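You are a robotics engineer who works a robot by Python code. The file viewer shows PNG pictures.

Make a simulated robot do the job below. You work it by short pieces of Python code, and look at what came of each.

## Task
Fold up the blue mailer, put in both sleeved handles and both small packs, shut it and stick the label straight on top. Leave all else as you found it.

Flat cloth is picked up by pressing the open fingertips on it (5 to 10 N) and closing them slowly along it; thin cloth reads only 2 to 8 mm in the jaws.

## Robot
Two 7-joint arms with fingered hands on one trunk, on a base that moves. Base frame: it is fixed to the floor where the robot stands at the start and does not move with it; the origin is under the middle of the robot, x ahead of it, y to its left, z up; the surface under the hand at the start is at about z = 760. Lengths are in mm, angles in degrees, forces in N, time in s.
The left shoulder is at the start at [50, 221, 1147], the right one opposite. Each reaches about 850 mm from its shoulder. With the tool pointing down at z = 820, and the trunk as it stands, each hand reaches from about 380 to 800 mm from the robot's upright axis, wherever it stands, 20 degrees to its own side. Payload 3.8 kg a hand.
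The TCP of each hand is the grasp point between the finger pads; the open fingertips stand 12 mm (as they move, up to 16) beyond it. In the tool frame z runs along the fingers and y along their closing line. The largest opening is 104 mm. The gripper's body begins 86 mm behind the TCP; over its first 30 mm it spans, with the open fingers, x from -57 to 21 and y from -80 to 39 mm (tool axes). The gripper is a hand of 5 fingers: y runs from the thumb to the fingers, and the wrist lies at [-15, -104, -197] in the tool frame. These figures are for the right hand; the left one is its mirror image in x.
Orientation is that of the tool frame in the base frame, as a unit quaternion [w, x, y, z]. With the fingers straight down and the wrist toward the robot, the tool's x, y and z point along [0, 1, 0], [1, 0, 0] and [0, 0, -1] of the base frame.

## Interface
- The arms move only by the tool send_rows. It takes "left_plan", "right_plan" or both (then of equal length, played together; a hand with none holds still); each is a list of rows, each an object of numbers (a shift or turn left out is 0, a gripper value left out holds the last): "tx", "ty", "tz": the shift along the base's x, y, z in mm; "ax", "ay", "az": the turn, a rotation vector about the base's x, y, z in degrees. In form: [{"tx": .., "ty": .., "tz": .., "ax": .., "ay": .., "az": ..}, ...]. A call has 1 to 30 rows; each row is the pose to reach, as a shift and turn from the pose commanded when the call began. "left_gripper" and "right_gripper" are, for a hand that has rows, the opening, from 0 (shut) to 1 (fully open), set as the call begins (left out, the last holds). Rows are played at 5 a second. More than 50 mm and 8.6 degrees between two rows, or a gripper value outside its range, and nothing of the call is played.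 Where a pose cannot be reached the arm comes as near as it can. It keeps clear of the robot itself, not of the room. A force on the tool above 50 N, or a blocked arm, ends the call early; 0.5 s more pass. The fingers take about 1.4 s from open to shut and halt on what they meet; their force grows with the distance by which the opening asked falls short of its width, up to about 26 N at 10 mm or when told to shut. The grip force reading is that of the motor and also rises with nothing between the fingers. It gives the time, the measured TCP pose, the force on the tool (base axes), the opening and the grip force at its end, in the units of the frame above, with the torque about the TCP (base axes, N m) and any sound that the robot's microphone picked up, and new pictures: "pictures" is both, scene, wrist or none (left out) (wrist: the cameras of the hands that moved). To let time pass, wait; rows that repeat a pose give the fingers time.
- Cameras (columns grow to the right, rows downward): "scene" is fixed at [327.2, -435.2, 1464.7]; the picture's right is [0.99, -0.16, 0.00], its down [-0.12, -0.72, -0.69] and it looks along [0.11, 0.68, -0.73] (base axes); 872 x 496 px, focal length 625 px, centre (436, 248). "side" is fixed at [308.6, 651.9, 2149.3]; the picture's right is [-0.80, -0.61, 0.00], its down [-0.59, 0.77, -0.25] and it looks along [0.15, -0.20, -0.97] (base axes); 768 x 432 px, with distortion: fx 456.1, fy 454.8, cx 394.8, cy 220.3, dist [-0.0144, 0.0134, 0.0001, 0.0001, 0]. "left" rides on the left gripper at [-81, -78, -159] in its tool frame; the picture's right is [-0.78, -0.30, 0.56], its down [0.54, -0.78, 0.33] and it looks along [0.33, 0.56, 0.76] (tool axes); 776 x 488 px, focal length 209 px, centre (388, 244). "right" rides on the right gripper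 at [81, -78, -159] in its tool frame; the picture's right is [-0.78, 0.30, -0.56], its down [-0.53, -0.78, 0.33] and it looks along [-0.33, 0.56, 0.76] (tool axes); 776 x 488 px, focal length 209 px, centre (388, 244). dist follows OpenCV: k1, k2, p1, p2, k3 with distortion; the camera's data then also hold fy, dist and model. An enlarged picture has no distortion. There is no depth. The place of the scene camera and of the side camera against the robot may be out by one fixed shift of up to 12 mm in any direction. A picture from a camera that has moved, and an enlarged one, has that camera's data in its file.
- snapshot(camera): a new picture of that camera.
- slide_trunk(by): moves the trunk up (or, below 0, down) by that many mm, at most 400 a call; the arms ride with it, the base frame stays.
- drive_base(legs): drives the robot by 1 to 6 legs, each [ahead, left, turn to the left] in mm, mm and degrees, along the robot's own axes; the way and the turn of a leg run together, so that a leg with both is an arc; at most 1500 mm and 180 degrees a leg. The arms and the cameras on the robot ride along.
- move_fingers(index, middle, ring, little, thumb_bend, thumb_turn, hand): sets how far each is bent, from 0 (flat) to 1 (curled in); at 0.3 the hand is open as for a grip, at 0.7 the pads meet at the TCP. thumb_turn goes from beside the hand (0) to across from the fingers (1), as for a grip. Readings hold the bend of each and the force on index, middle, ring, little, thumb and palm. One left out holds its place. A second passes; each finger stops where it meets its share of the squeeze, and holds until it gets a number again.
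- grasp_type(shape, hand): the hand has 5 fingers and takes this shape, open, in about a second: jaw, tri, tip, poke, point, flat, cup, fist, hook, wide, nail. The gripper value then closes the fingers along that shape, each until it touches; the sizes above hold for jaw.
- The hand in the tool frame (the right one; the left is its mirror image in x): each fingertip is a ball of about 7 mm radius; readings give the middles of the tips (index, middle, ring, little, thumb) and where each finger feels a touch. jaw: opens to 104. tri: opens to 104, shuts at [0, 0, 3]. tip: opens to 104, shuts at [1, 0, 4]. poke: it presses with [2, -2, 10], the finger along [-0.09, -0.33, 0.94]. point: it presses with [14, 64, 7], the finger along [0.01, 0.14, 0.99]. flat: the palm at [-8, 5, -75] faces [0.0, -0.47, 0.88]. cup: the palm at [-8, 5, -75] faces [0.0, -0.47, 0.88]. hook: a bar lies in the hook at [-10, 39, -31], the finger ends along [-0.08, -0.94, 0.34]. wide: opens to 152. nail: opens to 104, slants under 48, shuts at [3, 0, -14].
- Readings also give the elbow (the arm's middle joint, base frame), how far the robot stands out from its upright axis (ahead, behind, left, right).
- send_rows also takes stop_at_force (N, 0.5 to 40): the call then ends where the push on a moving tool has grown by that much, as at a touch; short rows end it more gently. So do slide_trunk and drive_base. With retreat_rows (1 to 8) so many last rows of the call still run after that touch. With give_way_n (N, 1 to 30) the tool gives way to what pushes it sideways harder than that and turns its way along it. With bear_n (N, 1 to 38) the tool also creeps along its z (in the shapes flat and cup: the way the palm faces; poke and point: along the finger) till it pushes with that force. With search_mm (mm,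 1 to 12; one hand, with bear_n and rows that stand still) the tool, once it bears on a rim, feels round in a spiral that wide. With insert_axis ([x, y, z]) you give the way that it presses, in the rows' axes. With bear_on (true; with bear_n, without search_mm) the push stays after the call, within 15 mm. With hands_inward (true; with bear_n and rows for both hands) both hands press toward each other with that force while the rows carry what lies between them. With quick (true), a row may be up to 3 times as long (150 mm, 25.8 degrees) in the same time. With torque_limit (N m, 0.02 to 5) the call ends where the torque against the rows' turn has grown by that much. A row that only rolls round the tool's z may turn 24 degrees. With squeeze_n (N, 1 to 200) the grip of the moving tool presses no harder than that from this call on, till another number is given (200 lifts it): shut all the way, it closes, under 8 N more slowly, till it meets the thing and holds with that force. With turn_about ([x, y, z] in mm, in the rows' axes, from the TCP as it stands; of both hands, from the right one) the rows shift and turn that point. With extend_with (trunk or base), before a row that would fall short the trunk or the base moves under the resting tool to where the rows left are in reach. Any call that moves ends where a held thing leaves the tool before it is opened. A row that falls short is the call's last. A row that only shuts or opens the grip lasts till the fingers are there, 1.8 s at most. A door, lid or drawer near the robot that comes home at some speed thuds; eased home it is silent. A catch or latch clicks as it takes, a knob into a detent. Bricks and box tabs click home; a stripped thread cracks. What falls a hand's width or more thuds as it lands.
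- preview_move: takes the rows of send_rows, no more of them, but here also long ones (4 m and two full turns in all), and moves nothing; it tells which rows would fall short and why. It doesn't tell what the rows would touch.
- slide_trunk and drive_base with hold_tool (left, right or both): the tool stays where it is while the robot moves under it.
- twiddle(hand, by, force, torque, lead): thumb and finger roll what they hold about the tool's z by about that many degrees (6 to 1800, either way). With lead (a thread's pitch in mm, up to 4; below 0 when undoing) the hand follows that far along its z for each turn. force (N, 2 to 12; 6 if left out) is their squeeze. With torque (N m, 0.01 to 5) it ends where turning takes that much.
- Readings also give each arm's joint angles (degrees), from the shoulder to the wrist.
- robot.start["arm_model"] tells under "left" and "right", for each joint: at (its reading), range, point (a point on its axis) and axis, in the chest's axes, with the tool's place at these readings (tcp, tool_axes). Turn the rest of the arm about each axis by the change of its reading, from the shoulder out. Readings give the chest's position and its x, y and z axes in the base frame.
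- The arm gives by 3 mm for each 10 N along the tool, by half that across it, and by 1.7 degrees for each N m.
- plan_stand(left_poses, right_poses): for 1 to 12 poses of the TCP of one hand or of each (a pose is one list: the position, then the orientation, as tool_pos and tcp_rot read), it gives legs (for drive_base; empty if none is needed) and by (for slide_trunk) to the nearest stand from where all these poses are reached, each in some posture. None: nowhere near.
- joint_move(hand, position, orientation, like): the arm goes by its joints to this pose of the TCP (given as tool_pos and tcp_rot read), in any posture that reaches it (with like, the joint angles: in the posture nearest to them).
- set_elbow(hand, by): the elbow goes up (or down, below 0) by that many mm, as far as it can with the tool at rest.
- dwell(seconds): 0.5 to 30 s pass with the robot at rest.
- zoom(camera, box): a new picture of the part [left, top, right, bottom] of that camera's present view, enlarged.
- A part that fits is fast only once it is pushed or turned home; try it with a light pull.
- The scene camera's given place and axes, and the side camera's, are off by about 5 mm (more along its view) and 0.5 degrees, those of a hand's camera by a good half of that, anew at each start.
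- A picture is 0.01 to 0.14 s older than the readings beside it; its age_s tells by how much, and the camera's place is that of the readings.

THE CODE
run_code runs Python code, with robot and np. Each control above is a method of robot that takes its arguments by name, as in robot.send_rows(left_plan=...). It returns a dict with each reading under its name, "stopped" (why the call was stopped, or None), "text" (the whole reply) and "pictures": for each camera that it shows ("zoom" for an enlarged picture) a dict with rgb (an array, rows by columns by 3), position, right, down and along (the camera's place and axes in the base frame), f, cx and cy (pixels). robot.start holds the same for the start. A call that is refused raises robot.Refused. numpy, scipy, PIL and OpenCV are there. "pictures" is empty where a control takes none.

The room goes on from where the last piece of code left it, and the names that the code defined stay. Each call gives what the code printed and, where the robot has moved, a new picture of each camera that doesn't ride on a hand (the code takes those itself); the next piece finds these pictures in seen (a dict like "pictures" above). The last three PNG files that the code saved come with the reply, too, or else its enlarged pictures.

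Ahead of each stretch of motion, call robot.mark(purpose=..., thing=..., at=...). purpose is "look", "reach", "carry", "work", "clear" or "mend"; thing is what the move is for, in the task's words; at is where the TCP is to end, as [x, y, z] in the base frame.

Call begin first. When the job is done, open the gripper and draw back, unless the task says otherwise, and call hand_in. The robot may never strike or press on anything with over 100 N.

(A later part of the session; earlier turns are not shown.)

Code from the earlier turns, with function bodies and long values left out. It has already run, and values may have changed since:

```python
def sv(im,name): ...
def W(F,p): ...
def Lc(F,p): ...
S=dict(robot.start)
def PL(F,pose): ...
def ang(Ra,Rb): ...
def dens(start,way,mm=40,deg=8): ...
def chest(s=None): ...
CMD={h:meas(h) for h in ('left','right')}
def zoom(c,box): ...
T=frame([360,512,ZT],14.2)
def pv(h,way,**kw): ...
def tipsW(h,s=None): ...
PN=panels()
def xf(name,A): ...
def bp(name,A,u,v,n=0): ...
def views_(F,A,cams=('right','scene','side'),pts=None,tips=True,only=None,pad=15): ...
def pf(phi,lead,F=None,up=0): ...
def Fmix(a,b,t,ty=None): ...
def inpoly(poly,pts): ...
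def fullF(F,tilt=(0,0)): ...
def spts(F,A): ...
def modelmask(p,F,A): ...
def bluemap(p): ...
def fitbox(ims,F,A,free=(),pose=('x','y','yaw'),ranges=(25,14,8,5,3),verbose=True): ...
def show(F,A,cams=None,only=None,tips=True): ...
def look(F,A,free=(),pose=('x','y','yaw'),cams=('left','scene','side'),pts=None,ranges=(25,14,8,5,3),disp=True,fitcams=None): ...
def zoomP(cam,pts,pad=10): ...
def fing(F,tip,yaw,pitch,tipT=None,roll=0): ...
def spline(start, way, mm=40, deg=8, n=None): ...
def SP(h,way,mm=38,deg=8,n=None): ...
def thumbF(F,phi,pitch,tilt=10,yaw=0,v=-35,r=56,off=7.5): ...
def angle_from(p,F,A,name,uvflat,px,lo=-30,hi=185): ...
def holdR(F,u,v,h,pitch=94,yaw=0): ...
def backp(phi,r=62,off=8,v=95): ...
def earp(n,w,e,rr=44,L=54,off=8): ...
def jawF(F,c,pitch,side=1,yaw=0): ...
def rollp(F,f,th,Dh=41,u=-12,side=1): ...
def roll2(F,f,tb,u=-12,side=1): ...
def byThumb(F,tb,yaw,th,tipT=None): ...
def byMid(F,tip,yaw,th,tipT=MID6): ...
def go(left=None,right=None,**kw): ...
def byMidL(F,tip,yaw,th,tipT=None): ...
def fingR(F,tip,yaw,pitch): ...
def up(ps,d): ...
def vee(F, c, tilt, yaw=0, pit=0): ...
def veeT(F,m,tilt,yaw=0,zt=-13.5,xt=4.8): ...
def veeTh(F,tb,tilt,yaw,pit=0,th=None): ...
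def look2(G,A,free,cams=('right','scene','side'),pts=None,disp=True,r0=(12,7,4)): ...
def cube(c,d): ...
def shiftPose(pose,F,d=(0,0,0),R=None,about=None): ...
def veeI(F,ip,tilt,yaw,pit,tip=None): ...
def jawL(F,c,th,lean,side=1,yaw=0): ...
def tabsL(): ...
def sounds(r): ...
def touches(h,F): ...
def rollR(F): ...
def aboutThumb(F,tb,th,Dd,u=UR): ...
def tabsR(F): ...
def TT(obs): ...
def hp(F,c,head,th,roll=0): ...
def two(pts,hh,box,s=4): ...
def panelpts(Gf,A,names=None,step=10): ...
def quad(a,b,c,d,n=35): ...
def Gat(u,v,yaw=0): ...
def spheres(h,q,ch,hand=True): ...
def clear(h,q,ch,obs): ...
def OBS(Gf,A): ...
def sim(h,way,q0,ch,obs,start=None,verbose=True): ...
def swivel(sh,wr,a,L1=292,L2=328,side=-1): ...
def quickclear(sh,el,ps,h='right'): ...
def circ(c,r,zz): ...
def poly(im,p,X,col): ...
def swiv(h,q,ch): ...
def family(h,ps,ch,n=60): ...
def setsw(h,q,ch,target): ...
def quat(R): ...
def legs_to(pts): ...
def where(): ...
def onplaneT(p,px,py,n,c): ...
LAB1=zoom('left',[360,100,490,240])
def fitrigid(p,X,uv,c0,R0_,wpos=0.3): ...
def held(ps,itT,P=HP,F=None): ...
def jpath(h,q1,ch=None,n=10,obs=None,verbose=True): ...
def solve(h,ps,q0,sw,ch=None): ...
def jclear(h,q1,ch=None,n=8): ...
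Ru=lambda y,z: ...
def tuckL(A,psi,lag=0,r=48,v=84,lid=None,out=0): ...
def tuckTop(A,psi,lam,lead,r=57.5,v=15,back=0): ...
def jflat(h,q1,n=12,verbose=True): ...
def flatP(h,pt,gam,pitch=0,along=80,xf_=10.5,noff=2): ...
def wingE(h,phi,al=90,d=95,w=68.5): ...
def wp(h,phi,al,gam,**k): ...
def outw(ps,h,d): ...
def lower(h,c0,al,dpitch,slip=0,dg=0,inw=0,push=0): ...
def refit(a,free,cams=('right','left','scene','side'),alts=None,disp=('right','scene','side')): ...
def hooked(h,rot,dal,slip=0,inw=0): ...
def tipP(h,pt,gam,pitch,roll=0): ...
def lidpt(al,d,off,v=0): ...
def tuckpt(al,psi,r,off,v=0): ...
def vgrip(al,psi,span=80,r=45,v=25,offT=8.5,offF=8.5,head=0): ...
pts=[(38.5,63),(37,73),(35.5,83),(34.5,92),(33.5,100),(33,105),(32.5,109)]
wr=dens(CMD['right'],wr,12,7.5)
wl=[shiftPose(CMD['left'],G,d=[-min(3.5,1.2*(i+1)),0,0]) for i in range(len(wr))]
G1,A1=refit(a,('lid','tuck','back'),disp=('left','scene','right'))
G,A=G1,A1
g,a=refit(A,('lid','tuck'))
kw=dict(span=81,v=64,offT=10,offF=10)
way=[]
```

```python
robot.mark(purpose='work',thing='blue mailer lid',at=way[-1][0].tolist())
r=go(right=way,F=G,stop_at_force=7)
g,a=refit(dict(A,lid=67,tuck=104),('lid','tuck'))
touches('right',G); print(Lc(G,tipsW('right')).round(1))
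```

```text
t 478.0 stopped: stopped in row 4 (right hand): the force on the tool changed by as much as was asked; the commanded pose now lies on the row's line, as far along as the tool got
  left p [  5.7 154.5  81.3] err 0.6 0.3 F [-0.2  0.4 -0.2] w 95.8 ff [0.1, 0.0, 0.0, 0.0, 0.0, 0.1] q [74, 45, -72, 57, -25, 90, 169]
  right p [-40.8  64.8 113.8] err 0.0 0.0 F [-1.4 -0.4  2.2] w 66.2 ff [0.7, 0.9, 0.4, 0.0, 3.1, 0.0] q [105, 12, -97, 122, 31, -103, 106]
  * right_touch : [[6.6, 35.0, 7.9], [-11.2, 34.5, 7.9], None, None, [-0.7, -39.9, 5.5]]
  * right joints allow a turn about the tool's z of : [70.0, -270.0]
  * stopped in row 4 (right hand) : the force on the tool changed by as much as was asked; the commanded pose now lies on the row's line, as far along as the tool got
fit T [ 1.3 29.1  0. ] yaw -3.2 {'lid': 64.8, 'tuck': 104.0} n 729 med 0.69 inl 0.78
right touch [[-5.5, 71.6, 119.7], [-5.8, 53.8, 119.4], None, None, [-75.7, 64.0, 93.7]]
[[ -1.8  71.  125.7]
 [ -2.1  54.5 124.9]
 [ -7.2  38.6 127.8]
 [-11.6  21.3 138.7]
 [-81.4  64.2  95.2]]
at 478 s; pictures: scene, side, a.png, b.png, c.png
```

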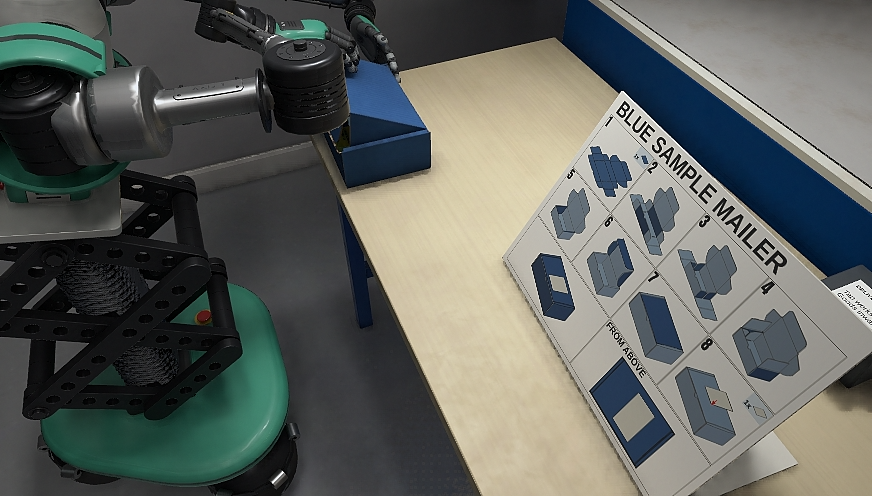

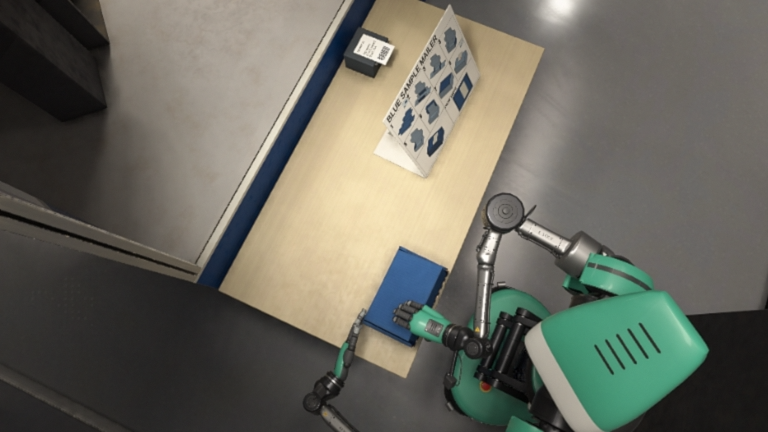

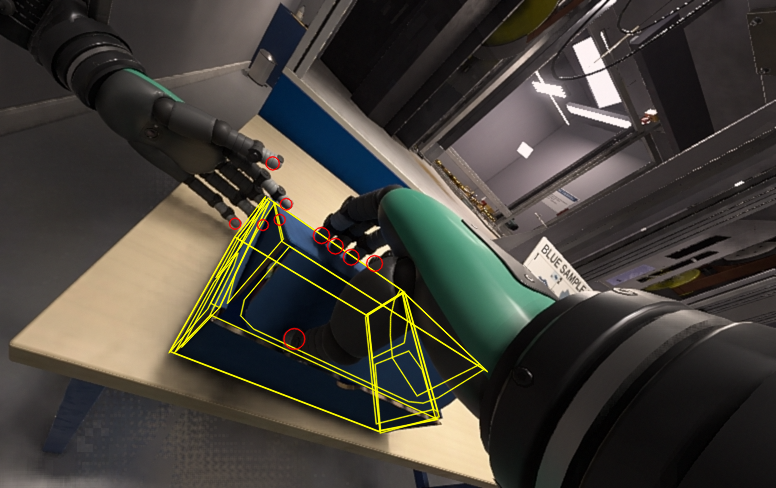

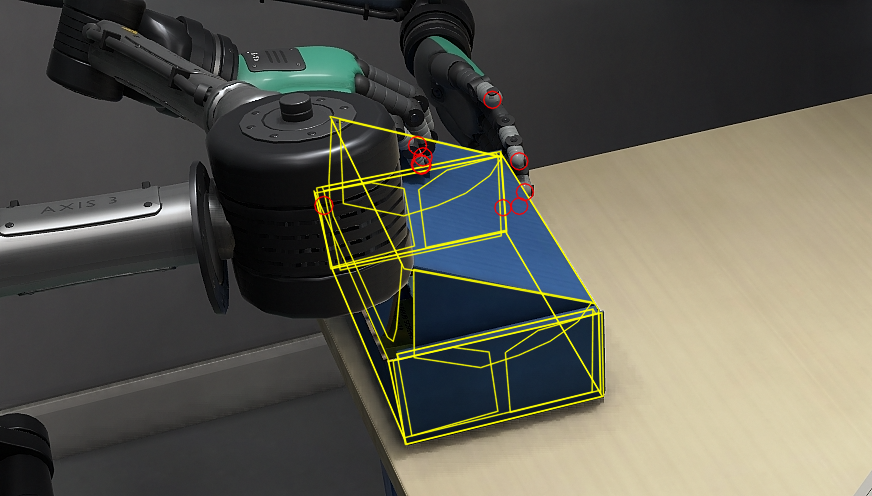

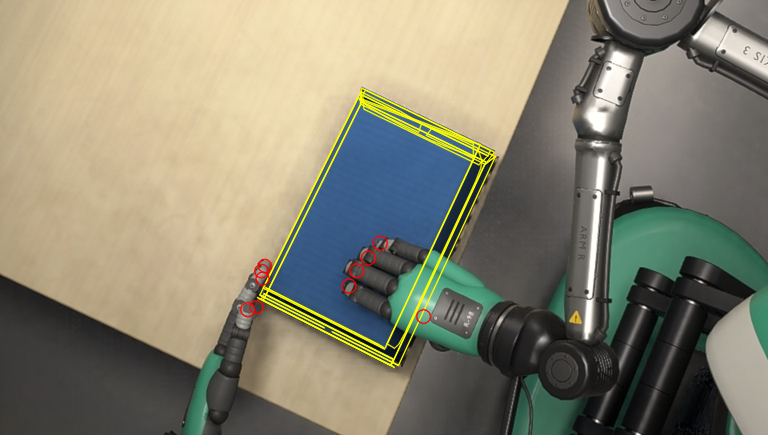

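```python
G,A=g,a
pts=W(G,np.array([[-85,v_,h_] for v_ in(-125,125) for h_ in (50,125)]))
z=zoomP('right',pts,5); 
def gam(im,g_=0.55): return (255*(im/255.)**g_).astype('u1')
sv(gam(z['rgb']),'a.png')
z2=zoomP('scene',W(G,np.array([[u_,v_,h_] for u_ in(-90,-40) for v_ in(-125,-20) for h_ in (60,125)])),5); sv(gam(z2['rgb']),'b.png')
z3=zoomP('left',W(G,np.array([[u_,v_,h_] for u_ in(-90,-40) for v_ in(40,125) for h_ in (60,140)])),5); sv(gam(z3['rgb']),'c.png')
print(r['text'])
print([ (j['range']) for j in robot.start['arm_model']['right']['joints']] if 'joints' in robot.start['arm_model']['right'] else robot.start['arm_model']['right'])
```

```text
time_s: 478.0
left_tool_pos: [329.5, 693.3, 843.3]
left_tcp_rot: [0.242, 0.639, 0.364, -0.633]
left_force: [-0.3, 0.3, -0.2]
left_ft_torque: [0.02, 0.01, -0.04]
left_width: 95.8
left_grip_force: 0.0
left_shape: flat
left_bend: [0.0, 0.0, 0.0, 0.02, 0.7, 0.0]
left_finger forces: [0.1, 0.0, 0.0, 0.0, 0.0, 0.1]
left_fingertips: [[-11.9, 96.1, -24.2], [11.5, 105.7, -18.9], [33.2, 98.1, -23.7], [54.9, 74.7, -35.8], [-40.2, 55.5, -46.4]]
left_joint angles: [74.3, 44.7, -72.3, 57.4, -25.0, 90.1, 169.4]
left_elbow: [59.2, 880.1, 951.4]
right_tool_pos: [301.3, 596.3, 875.8]
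right_tcp_rot: [0.12, 0.621, 0.76, 0.15]
right_force: [-1.3, -0.7, 2.2]
right_ft_torque: [-0.01, 0.07, -0.01]
right_width: 66.2
right_grip_force: 0.6
right_shape: jaw
right_bend: [0.45, 0.45, 0.47, 0.5, 0.45, 0.99]
right_finger forces: [0.7, 0.9, 0.4, 0.0, 3.1, 0.0]
right_fingertips: [[6.0, 40.7, 3.7], [-10.5, 40.0, 4.2], [-26.4, 36.3, -0.5], [-43.6, 36.3, -12.3], [-0.5, -44.6, 1.9]]
right_touch: [[6.6, 35.0, 7.9], [-11.2, 34.5, 7.9], -, -, [-0.7, -39.9, 5.5]]
right_joint angles: [105.1, 12.3, -97.3, 121.5, 30.6, -103.0, 106.0]
right_elbow: [279.1, 252.5, 1058.4]
right joints allow a turn about the tool's z of: [70.0, -270.0]
trunk travel left (down, up): [-146.0, 310.0]
robot x, y, heading: [-140.8, 427.6, 11.4]
stands out: [648.0, 341.0, 471.0, 353.0]
chest position: [-96.9, 436.2, 1067.2]
chest axes: [[0.9489, 0.1938, -0.249], [-0.2001, 0.9798, 0.0], [0.2439, 0.0498, 0.9685]]
stopped in row 4 (right hand): the force on the tool changed by as much as was asked; the commanded pose now lies on the row's line, as far along as the tool got
{'at': [78.64, 19.25, -70.6, 99.8, -142.16, 93.4, -110.72], 'range': [[-66.0, 170.0], [-23.0, 147.0], [-147.0, 147.0], [2.0, 144.0], [-164.0, 164.0], [-115.0, 115.0], [-172.0, 172.0]], 'point': [[39.7, -152.2, 0.2], [39.7, -221.2, 0.2], [120.8, -250.1, -16.1], [321.0, -291.1, -46.2], [371.6, -198.3, -19.7], [417.8, 9.9, 45.5], [456.8, 9.9, 6.7]], 'axis': [[0.0, -1.0, -0.0001], [-0.1969, 0.0001, -0.9804], [0.9256, -0.3296, -0.1859], [0.0783, -0.3137, 0.9463], [0.2073, 0.9336, 0.2924], [-0.6601, 0.3541, -0.6625], [0.7084, 0.0001, -0.7058]], 'slides': [False, False, False, False, False, False, False], 'tcp': [549.1, 24.9, -135.0], 'tool_axes': [[0.0001, 1.0, 0.0002], [0.99, -0.0001, 0.1411], [0.1411, 0.0002, -0.99]]}
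at 478 s; pictures: a.png, b.png, c.png
```

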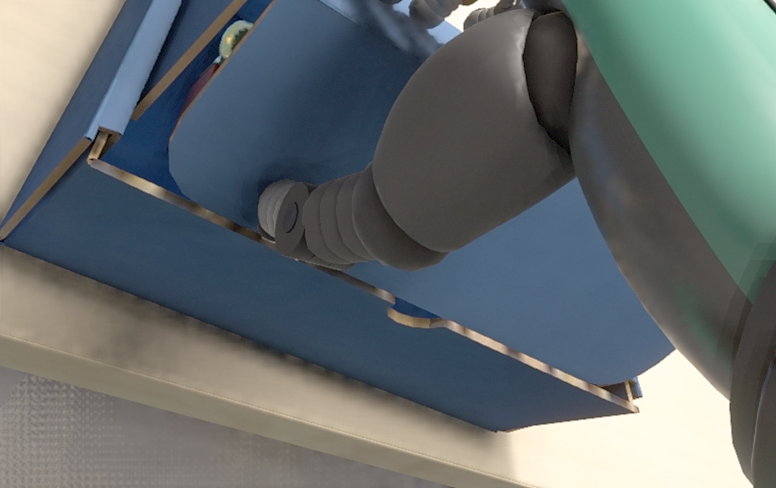

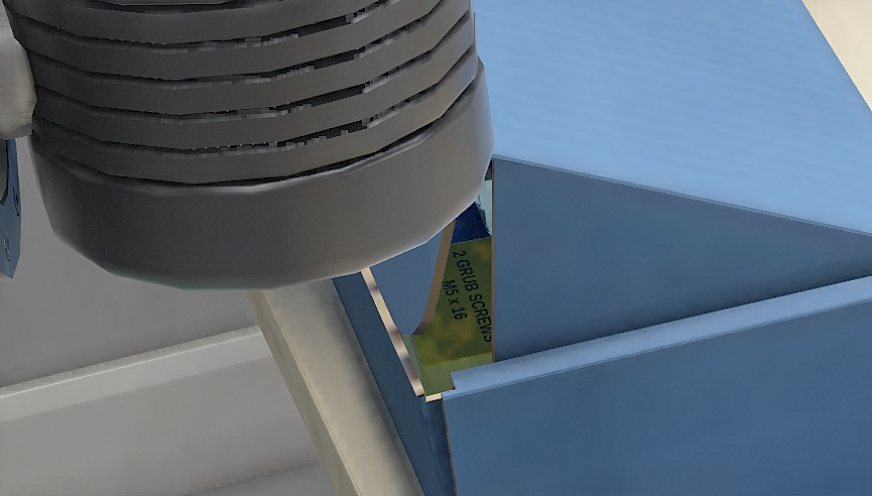

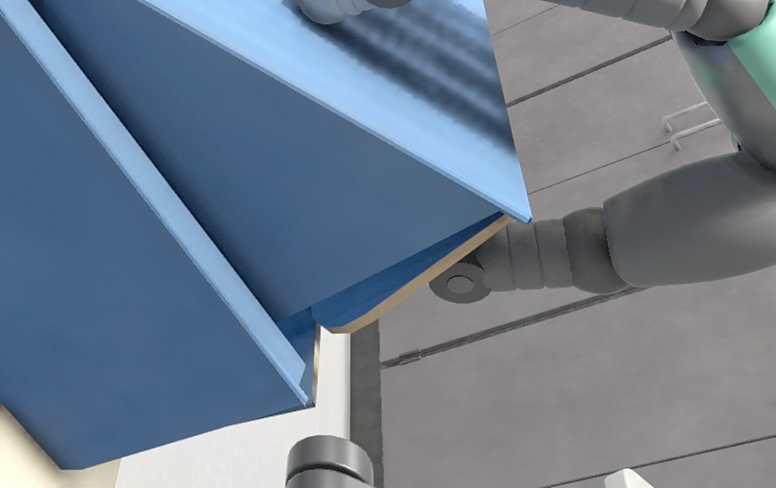

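```python
z=zoomP('right',W(G,np.array([[-80,v_,h_] for v_ in(-40,40) for h_ in (60,95)])),3); sv(gam(z['rgb']),'a.png')
z2=zoomP('scene',W(G,np.array([[u_,v_,h_] for u_ in(-90,-60) for v_ in(-125,-60) for h_ in (70,95)])),3); sv(gam(z2['rgb']),'b.png')
z3=zoomP('left',W(G,np.array([[u_,v_,h_] for u_ in(-85,-65) for v_ in(40,125) for h_ in (70,100)])),3); sv(gam(z3['rgb']),'c.png')
for zz in (z,z2,z3): print(Lc(G,np.array(zz['position'])).round(0),zz['f'])
print({k:np.round(v,1).tolist() for k,v in PN.items()} if isinstance(PN,dict) else PN)
```

```text
[-172.  143.  230.] 1727.0
[-217. -950.  709.] 7045.8
[ 82. 303. 184.] 1501.3
Traceback (most recent call last):
  File "code224", line 5, in <module>
    print({k:np.round(v,1).tolist() for k,v in PN.items()} if isinstance(PN,dict) else PN)
             ~~~~~~~~^^^^^
ValueError: setting an array element with a sequence. The requested array has an inhomogeneous shape after 1 dimensions. The detected shape was (4,) + inhomogeneous part.
at 478 s; pictures: a.png, b.png, c.png
```

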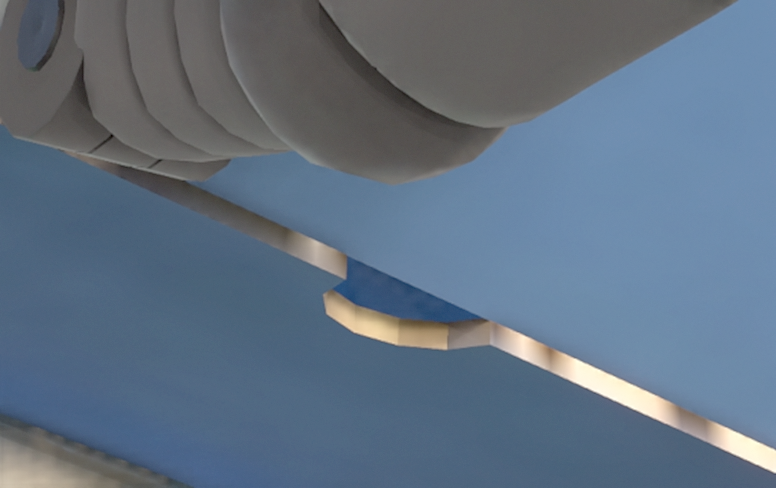

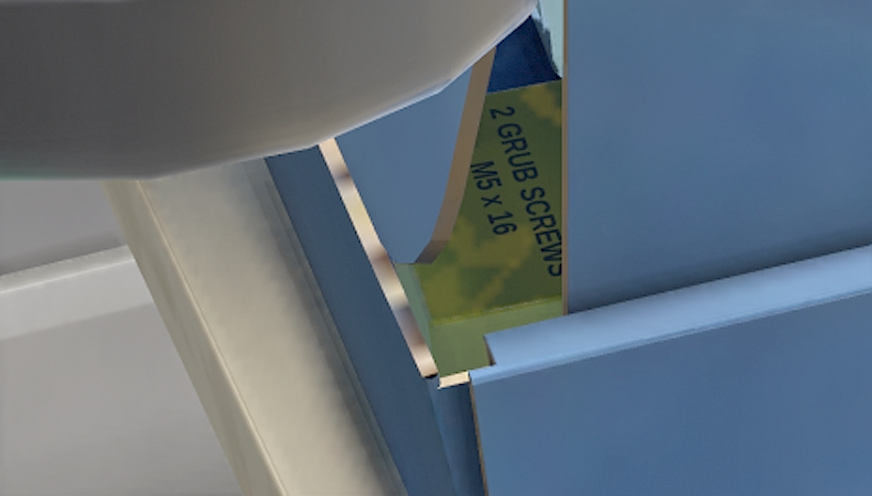

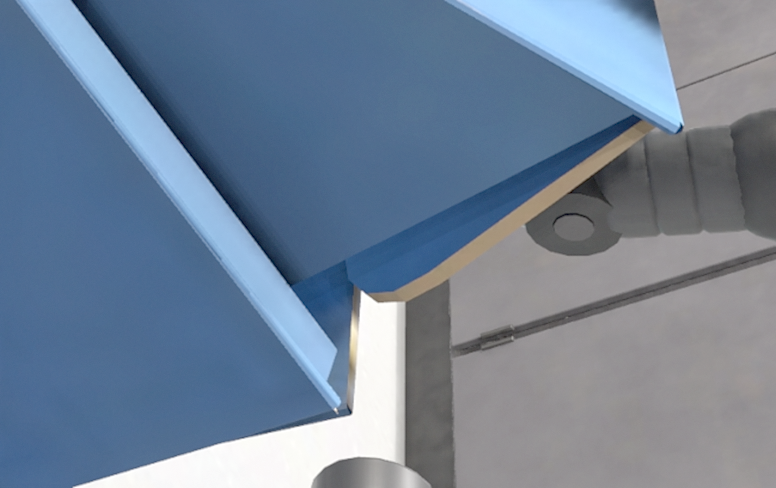

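```python
def vg2(al,psi,r_,span=85,v=64,offT=8.9,offF=9.2):
    ps,d,th=vgrip(al,psi,span=span,r=r_,v=v,offT=offT,offF=offF)
    return (ps[0]+ps[1][:,1]*2.0,ps[1]),d,th
ps,d,th=vg2(25.2,100,51); print(PL(G,ps)[0].round(1),d,th,PL(G,CMD['right'])[0].round(1),ang(ps[1],CMD['right'][1]))
way=[]
for al,psi,r_ in [(25.8,105,50),(25.3,108,49),(23.5,108,45),(21.5,107,41),(19.5,105,36)]:
    ps,d,th=vg2(al,psi,r_); way.append(ps)
    print(al,d,th,PL(G,ps)[0].round(1),'thumb',tuckpt(al,psi,r_,8.9).round(1),'tip',tuckpt(al,psi,67,1.5).round(1))
pv('right',way)
```

```text
[-40.9  64.  114.2] 90 69 [-41.2  64.8 113.8] 1.630714121077176
25.8 85 71 [-35.8  64.  113.8] thumb [-76.8   0.   96.1] tip [-72.8   0.   78. ]
25.3 81 72 [-33.1  64.  112.1] thumb [-74.3   0.   94.9] tip [-69.3   0.   76.1]
23.5 79 73 [-32.8  64.  110.3] thumb [-74.4   0.   94.2] tip [-69.2   0.   71.6]
21.5 78 75 [-33.3  64.  108.3] thumb [-75.3   0.   93.1] tip [-70.    0.   66.6]
19.5 78 76 [-34.3  64.  107. ] thumb [-76.8   0.   93.2] tip [-71.8   0.   61.7]
every row is in reach
at 478 s; pictures: scene, side
```

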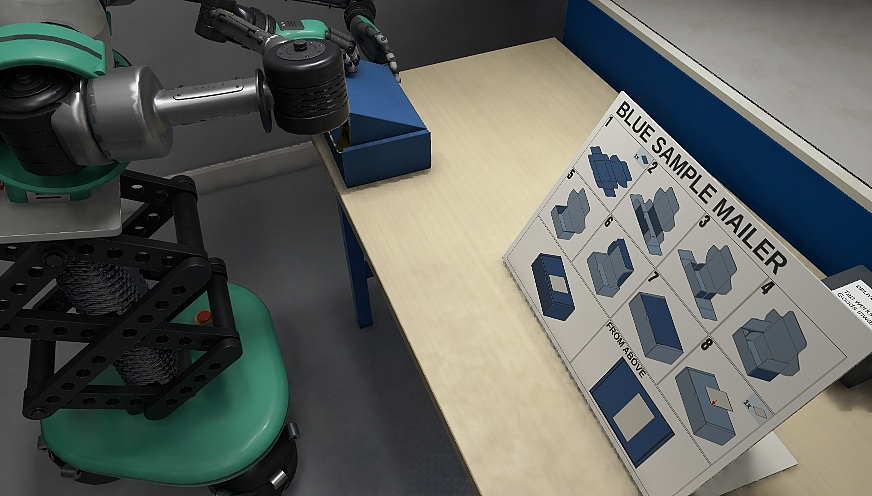

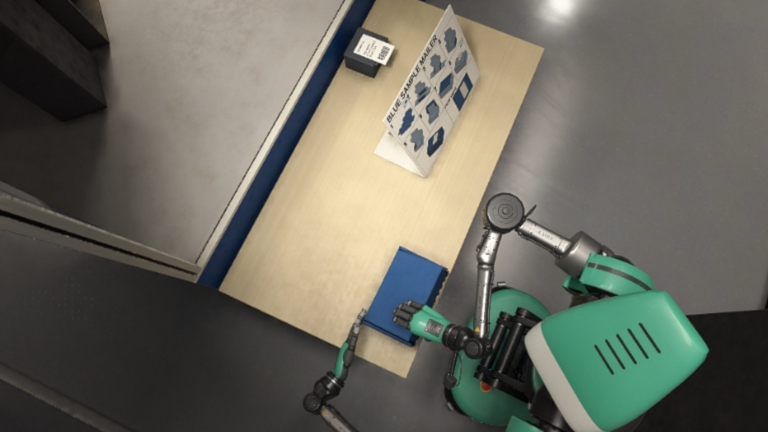

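```python
robot.mark(purpose='work',thing='blue mailer lid',at=way[-1][0].tolist())
r=go(right=way,F=G,stop_at_force=8)
g,a=refit(dict(A,lid=70,tuck=102),('lid','tuck'),disp=())
touches('right',G); print(Lc(G,tipsW('right')).round(1))
z=zoomP('right',W(G,np.array([[-85,v_,h_] for v_ in(-125,125) for h_ in (50,125)])),5); sv(gam(z['rgb']),'a.png')
z2=zoomP('scene',W(G,np.array([[u_,v_,h_] for u_ in(-90,-40) for v_ in(-125,-20) for h_ in (60,125)])),5); sv(gam(z2['rgb']),'b.png')
z3=zoomP('left',W(G,np.array([[u_,v_,h_] for u_ in(-90,-40) for v_ in(40,125) for h_ in (60,140)])),5); sv(gam(z3['rgb']),'c.png')
```

```text
t 479.6 stopped: None
  left p [  5.2 154.8  81.3] err 0.2 0.0 F [ 2.1 -0.2 -0.1] w 95.8 ff [0.0, 0.0, 1.4, 0.1, 0.0, 0.0] q [74, 45, -72, 57, -25, 90, 169]
  right p [-35.3  65.2 108.4] err 2.1 0.8 F [-3.   0.5  5.5] w 69.2 ff [4.6, 3.1, 0.0, 0.0, 3.8, 0.0] q [103, 14, -93, 118, 38, -100, 101]
  * left_touch : [None, None, [33.3, 94.9, -20.7], None, None]
  * right_touch : [[6.1, 34.6, 8.0], [-12.8, 39.2, 10.8], None, None, [-1.1, -38.7, 5.4]]
  * right joints allow a turn about the tool's z of : [80.0, -250.0]
fit T [ 3.3 29.3  0. ] yaw -3.6 {'lid': 67.9, 'tuck': 103.2} n 763 med 0.76 inl 0.65
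right touch [[0.2, 71.2, 109.2], [5.3, 52.3, 107.5], None, None, [-71.5, 64.2, 93.7]]
[[  3.   71.5 113.4]
 [  4.   54.1 115.7]
 [ -0.9  37.9 117.6]
 [ -3.2  21.5 129. ]
 [-76.   65.3  94.4]]
at 480 s; pictures: scene, side, a.png, b.png, c.png
```

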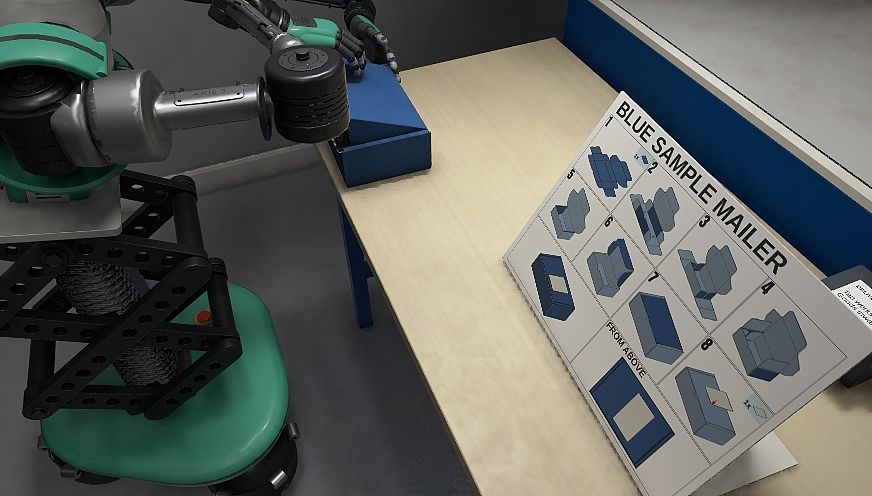

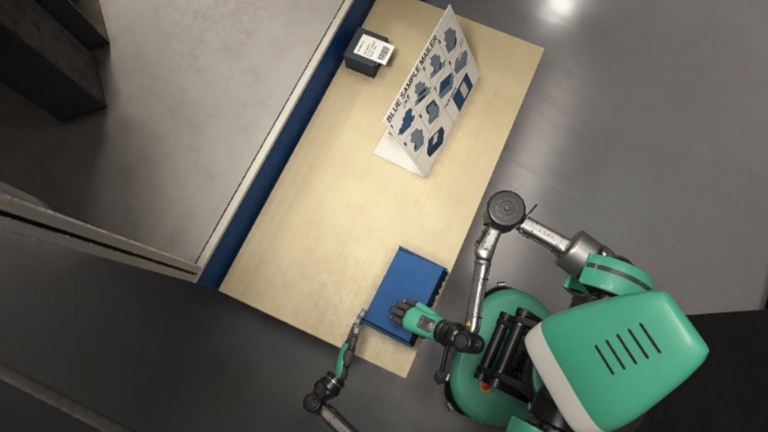

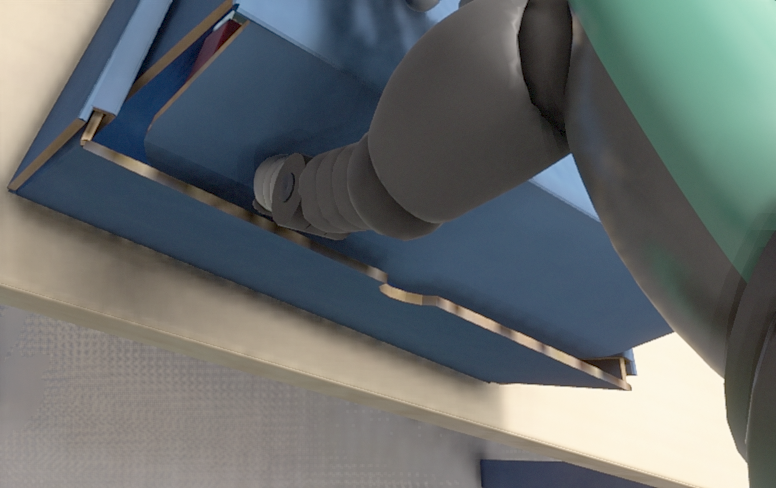

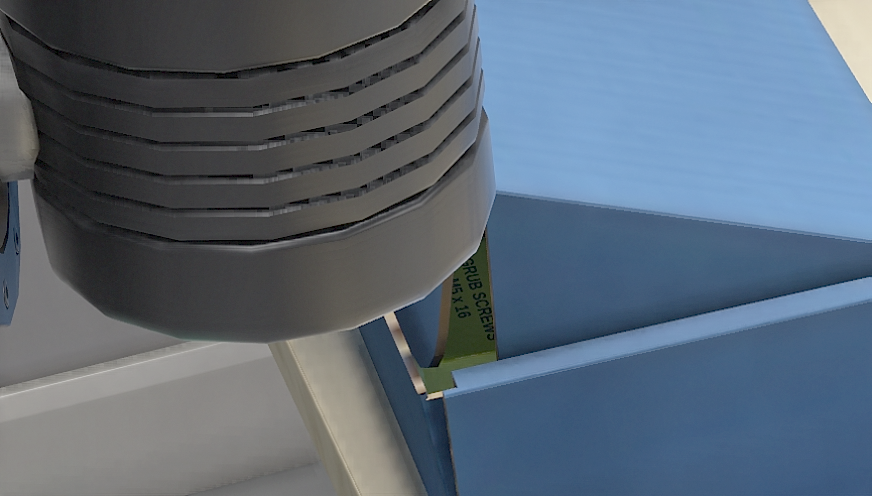

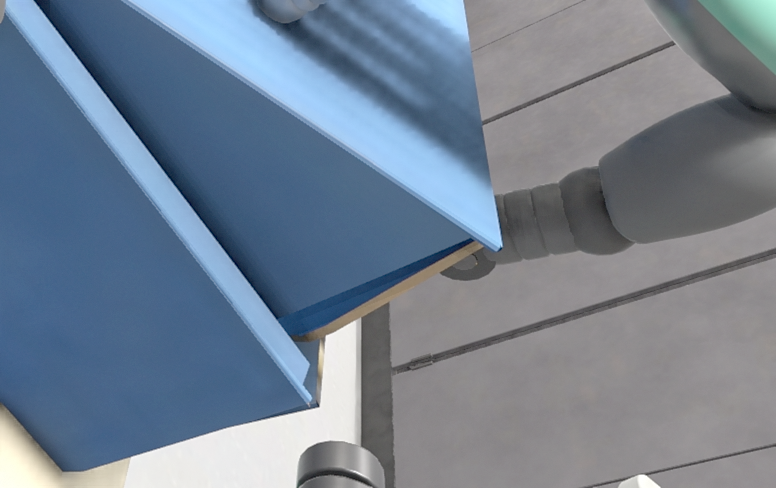

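```python
G,A=g,a
def fingP(al,d,th,off=9.2,v=64):
    ps=hp(G,lidpt(al,d,off,v),0,th); return (ps[0]-ps[1]@np.array([0,40.5,3.9]),ps[1])
print(PL(G,CMD['right'])[0].round(1),PL(G,fingP(19.5,80,76))[0].round(1))
way=[]
for al,d,th in [(18,85,77),(16,92,79),(13,99,82),(9.5,105,85),(6,109,87),(3,110,89),(0,110,90),(-2,110,90),(-3.5,110,90)]:
    ps=fingP(al,d,th); way.append(ps)
    print(al,PL(G,ps)[0].round(1),'thumb',Lc(G,ps[0]+ps[1]@np.array([0,-42,2])).round(1),'edge',lidpt(al,151,0).round(1))
pv('right',way)
qs=sim('right',way,S['right_joint angles'],chest(),OBS(G,dict(A,lid=90,tuck=90)))
```

```text
[-36.7  63.4 107. ] [-36.7  64.  107.9]
18 [-42.5  64.  108.2] thumb [-82.9  64.   96.8] edge [-67.7   0.  125.2]
16 [-50.5  64.  108.8] thumb [-91.4  64.   98.8] edge [-69.3   0.  120.1]
13 [-59.2  64.  108. ] thumb [-100.5   64.   100.1] edge [-71.3   0.  112.5]
9.5 [-66.9  64.  105.3] thumb [-108.5   64.    99.6] edge [-73.1   0.  103.4]
6 [-72.2  64.  100.8] thumb [-114.1   64.    96.6] edge [-74.3   0.   94.3]
3 [-74.1  64.   96.6] thumb [-116.    64.    93.9] edge [-74.9   0.   86.4]
0 [-74.6  64.   91.6] thumb [-116.6   64.    89.6] edge [-75.1   0.   78.5]
-2 [-74.9  64.   87.8] thumb [-116.9   64.    85.8] edge [-75.    0.   73.2]
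-3.5 [-75.   64.   84.9] thumb [-117.    64.    82.9] edge [-74.9   0.   69.3]
every row is in reach
[106  13 -94 118  41 -99 103] err 0/0 elb [-145 -236  300] {}
[108  13 -95 118  45 -98 104] err 0/0 elb [-145 -236  310] {}
[110  13 -95 118  49 -97 105] err 0/0 elb [-146 -235  320] {}
[111  13 -95 118  54 -95 105] err 0/0 elb [-146 -235  327] {'box': (67, 'hb')}
[112  13 -96 118  56 -93 106] err 0/0 elb [-147 -235  333] {'box': (63, 'hb')}
[113  13 -97 117  59 -92 106] err 0/0 elb [-147 -235  336] {'box': (58, 'hb')}
[114  13 -98 116  60 -90 106] err 0/0 elb [-148 -235  338] {'box': (53, 'hb')}
[114  13 -99 116  60 -90 107] err 0/0 elb [-148 -234  340] {'box': (49, 'hb')}
[114  13 -99 116  60 -89 107] err 0/0 elb [-148 -234  340] {'box': (46, 'hb')}
at 480 s; pictures: scene, side
```

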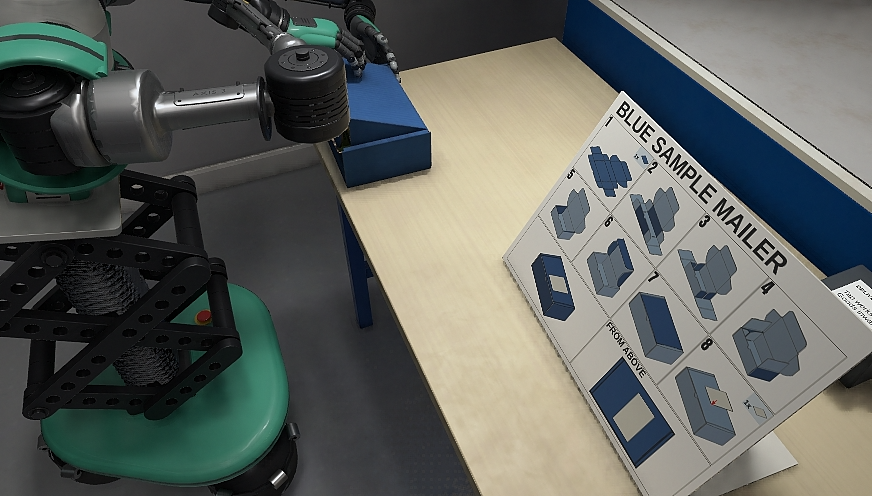

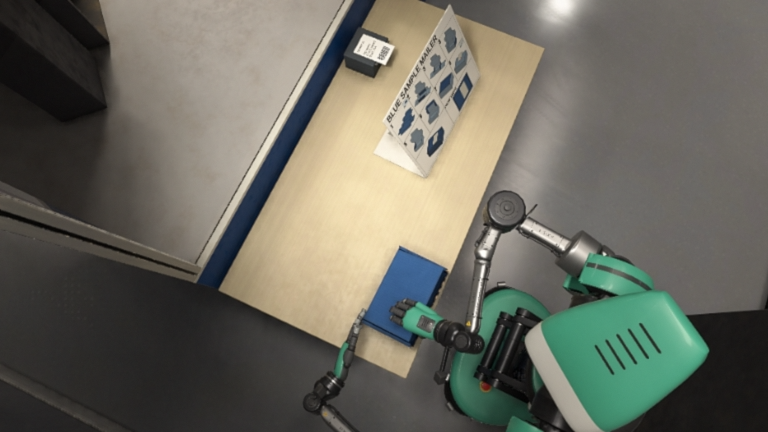

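```python
robot.mark(purpose='work',thing='blue mailer lid',at=way[-1][0].tolist())
r=go(right=way,F=G,stop_at_force=10)
g,a=refit(dict(A,lid=88,tuck=92),('lid',),disp=('right','side'))
touches('right',G); print(Lc(G,tipsW('right')).round(1))
z=zoomP('scene',W(G,np.array([[u_,v_,h_] for u_ in(-90,90) for v_ in(-125,125) for h_ in (0,100)])),5); sv(gam(z['rgb']),'c.png')
```

```text
t 481.1 stopped: stopped in row 4 (right hand): the held thing left the tool; the commanded pose is now the measured one
  left p [  2.3 154.6  81. ] err 0.5 0.2 F [-0.6 -0.5 -0.1] w 95.8 ff [0.0, 0.0, 0.0, 0.0, 0.0, 0.0] q [74, 45, -72, 57, -25, 90, 169]
  right p [-51.7  64.7 109.7] err 0.0 0.0 F [1.1 0.9 1.2] w 67.2 ff [0.0, 1.0, 0.1, 0.0, 0.0, 0.0] q [102, 13, -90, 118, 42, -102, 101]
  * right_touch : [None, [-14.9, 40.1, 11.1], None, None, None]
  * right joints allow a turn about the tool's z of : [80.0, -250.0]
  * stopped in row 4 (right hand) : the held thing left the tool; the commanded pose is now the measured one
fit T [-0.3 29.4  0. ] yaw -2.4 {'lid': 88.6} n 712 med 0.75 inl 0.67
right touch [None, [-10.5, 49.5, 105.5], None, None, None]
[[-10.8  69.8 113. ]
 [-11.7  53.4 112.3]
 [-12.7  37.  116.7]
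 [-14.   23.  128.5]
 [-91.9  64.6 100. ]]
at 481 s; pictures: scene, side, a.png, b.png, c.png
```

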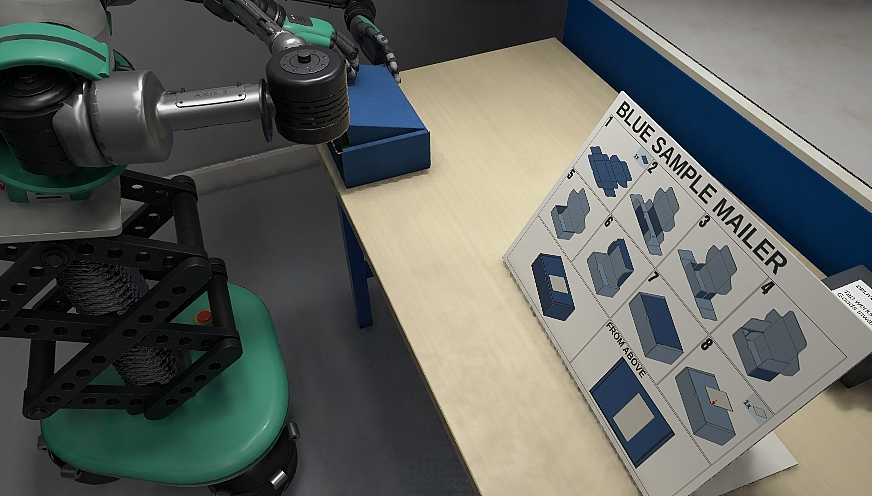

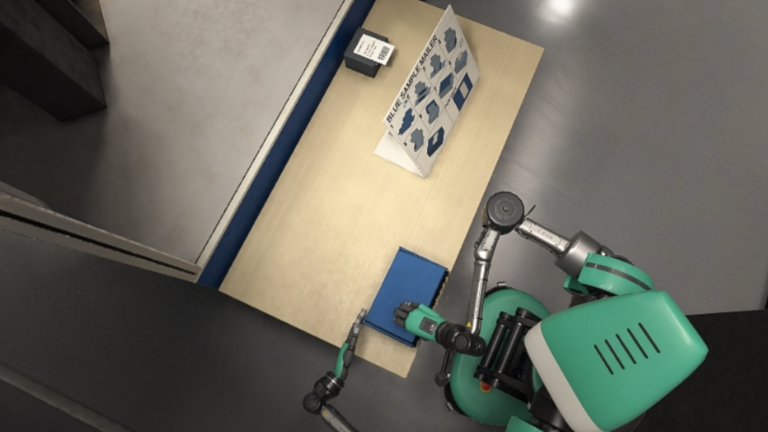

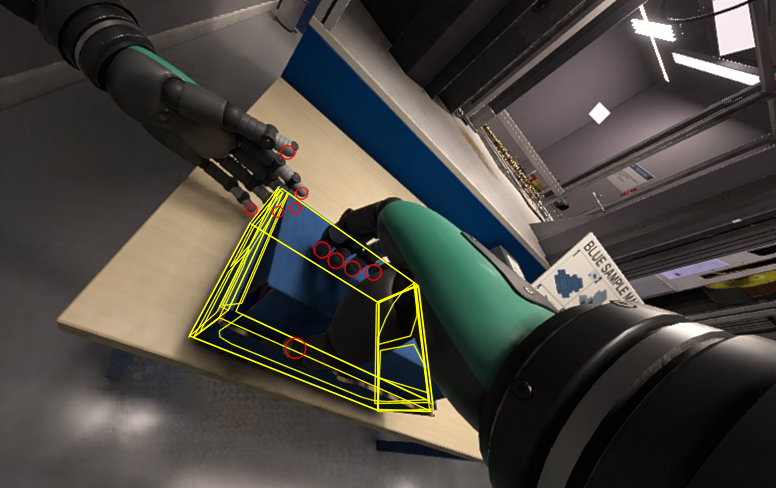

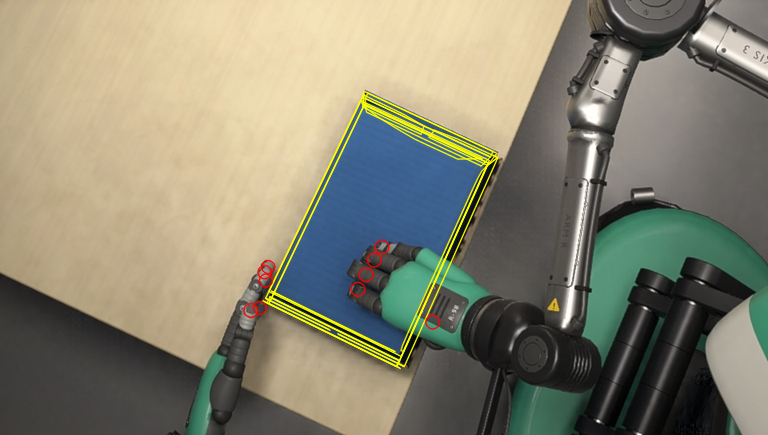

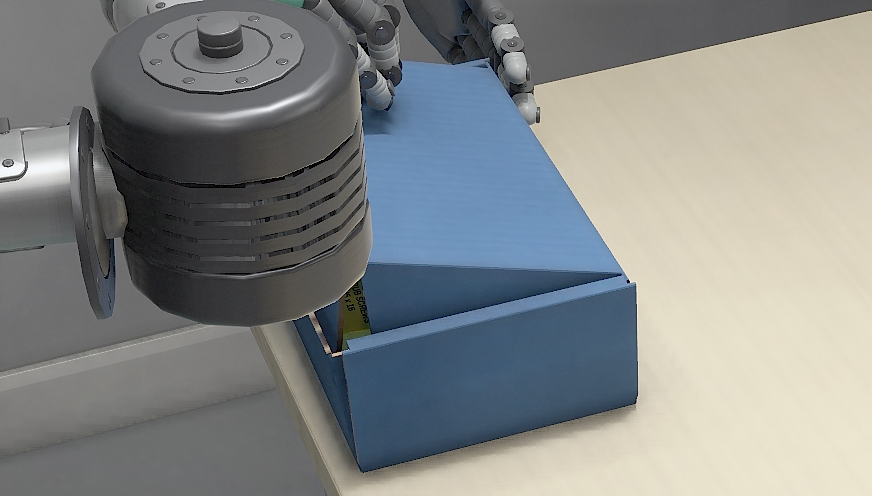

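```python
G=g
way=[fingP(al,d,th) for al,d,th in [(13,99,82),(9.5,105,85),(6,109,87),(3,110,89),(0,110,90),(-2,110,90),(-3.5,110,90)]]
robot.mark(purpose='work',thing='blue mailer lid',at=way[-1][0].tolist())
r=go(right=way,F=G,stop_at_force=14)
g,a=refit(dict(A,lid=88,tuck=92),('lid',),disp=('right',))
touches('right',G); print(Lc(G,tipsW('right')).round(1))
z=zoomP('scene',W(G,np.array([[u_,v_,h_] for u_ in(-90,90) for v_ in(-125,125) for h_ in (0,100)])),5); sv(gam(z['rgb']),'b.png')
z=zoomP('right',W(G,np.array([[-85,v_,h_] for v_ in(-125,125) for h_ in (50,100)])),5); sv(gam(z['rgb']),'c.png')
```

```text
t 483.5 stopped: None
  left p [  8.7 154.6  81.2] err 0.4 0.3 F [ 0.2 -0.5  0.7] w 95.8 ff [0.0, 0.0, 0.0, 0.0, 0.0, 0.0] q [74, 45, -72, 57, -25, 90, 169]
  right p [-74.7  63.7  86.4] err 1.6 0.4 F [-0.9  0.1  4.7] w 65.9 ff [0.8, 3.6, 0.0, 0.1, 0.0, 0.0] q [99, 14, -88, 118, 48, -101, 99]
  * right_touch : [[10.2, 42.2, 11.3], [-8.7, 37.0, 12.1], None, None, None]
  * right joints allow a turn about the tool's z of : [100.0, -250.0]
fit T [-0.6 29.6  0. ] yaw -2.4 {'lid': 89.4} n 762 med 0.79 inl 0.7
right touch [[-32.4, 74.0, 75.4], [-37.6, 55.1, 74.5], None, None, None]
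[[ -34.9   69.4   82.7]
 [ -37.1   53.    82.9]
 [ -34.8   36.4   86.9]
 [ -33.9   22.4   98.7]
 [-115.9   63.2   83.5]]
at 484 s; pictures: scene, side, a.png, b.png, c.png
```

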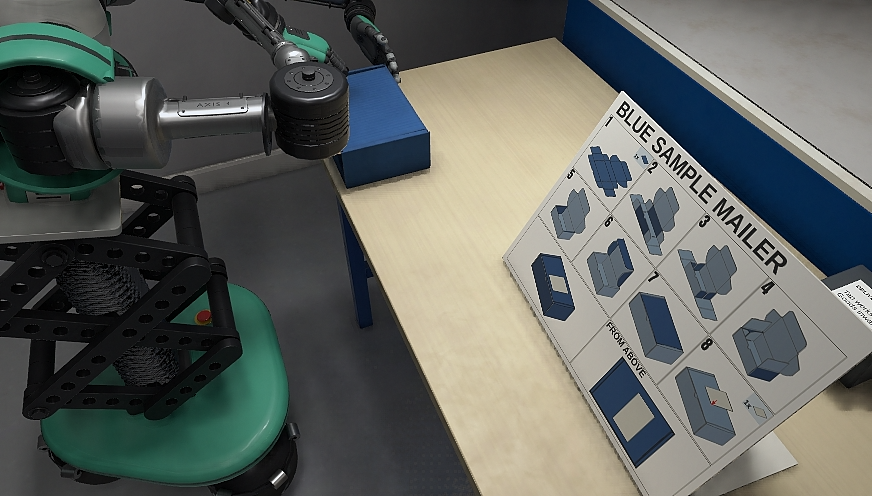

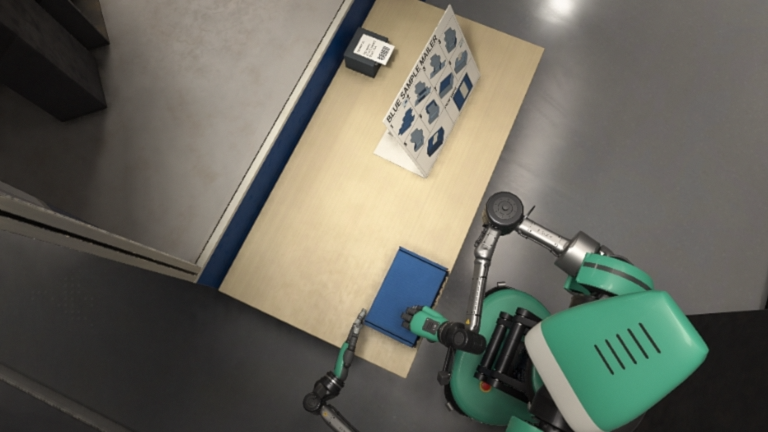

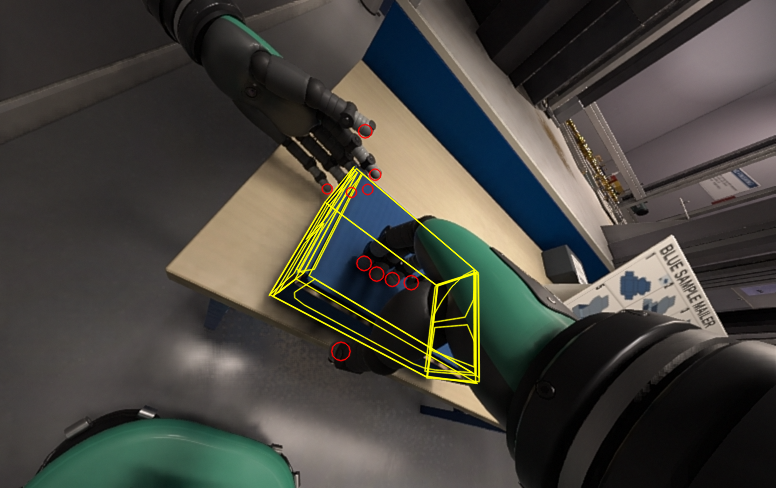

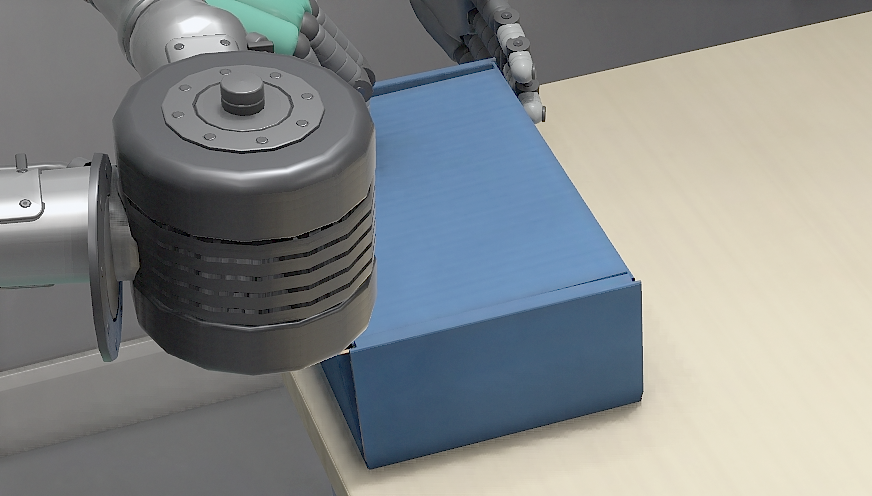

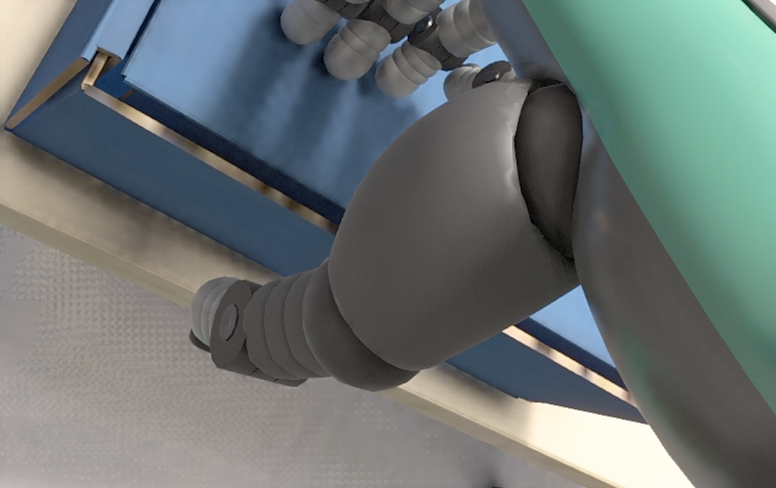

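```python
G=g; A=dict(a,lid=92,tuck=92)
z=zoomP('scene',W(T,np.array([[u_,v_,h_] for u_ in(330,500) for v_ in(-590,-740) for h_ in (0,90)])),5); sv(z['rgb'],'a.png')
z=zoom('scene',[560,330,790,496]); sv(z['rgb'],'b.png')
z=zoomP('side',W(T,np.array([[u_,v_,h_] for u_ in(300,520) for v_ in(-570,-770) for h_ in (0,90)])),5); sv(z['rgb'],'c.png')
print(type(LAB1), Lc(T,np.array(LAB1['position'])) if isinstance(LAB1,dict) else None)
```

```text
<class 'dict'> [ 292.0396258  -406.60923833  246.6579434 ]
at 484 s; pictures: a.png, b.png, c.png
```

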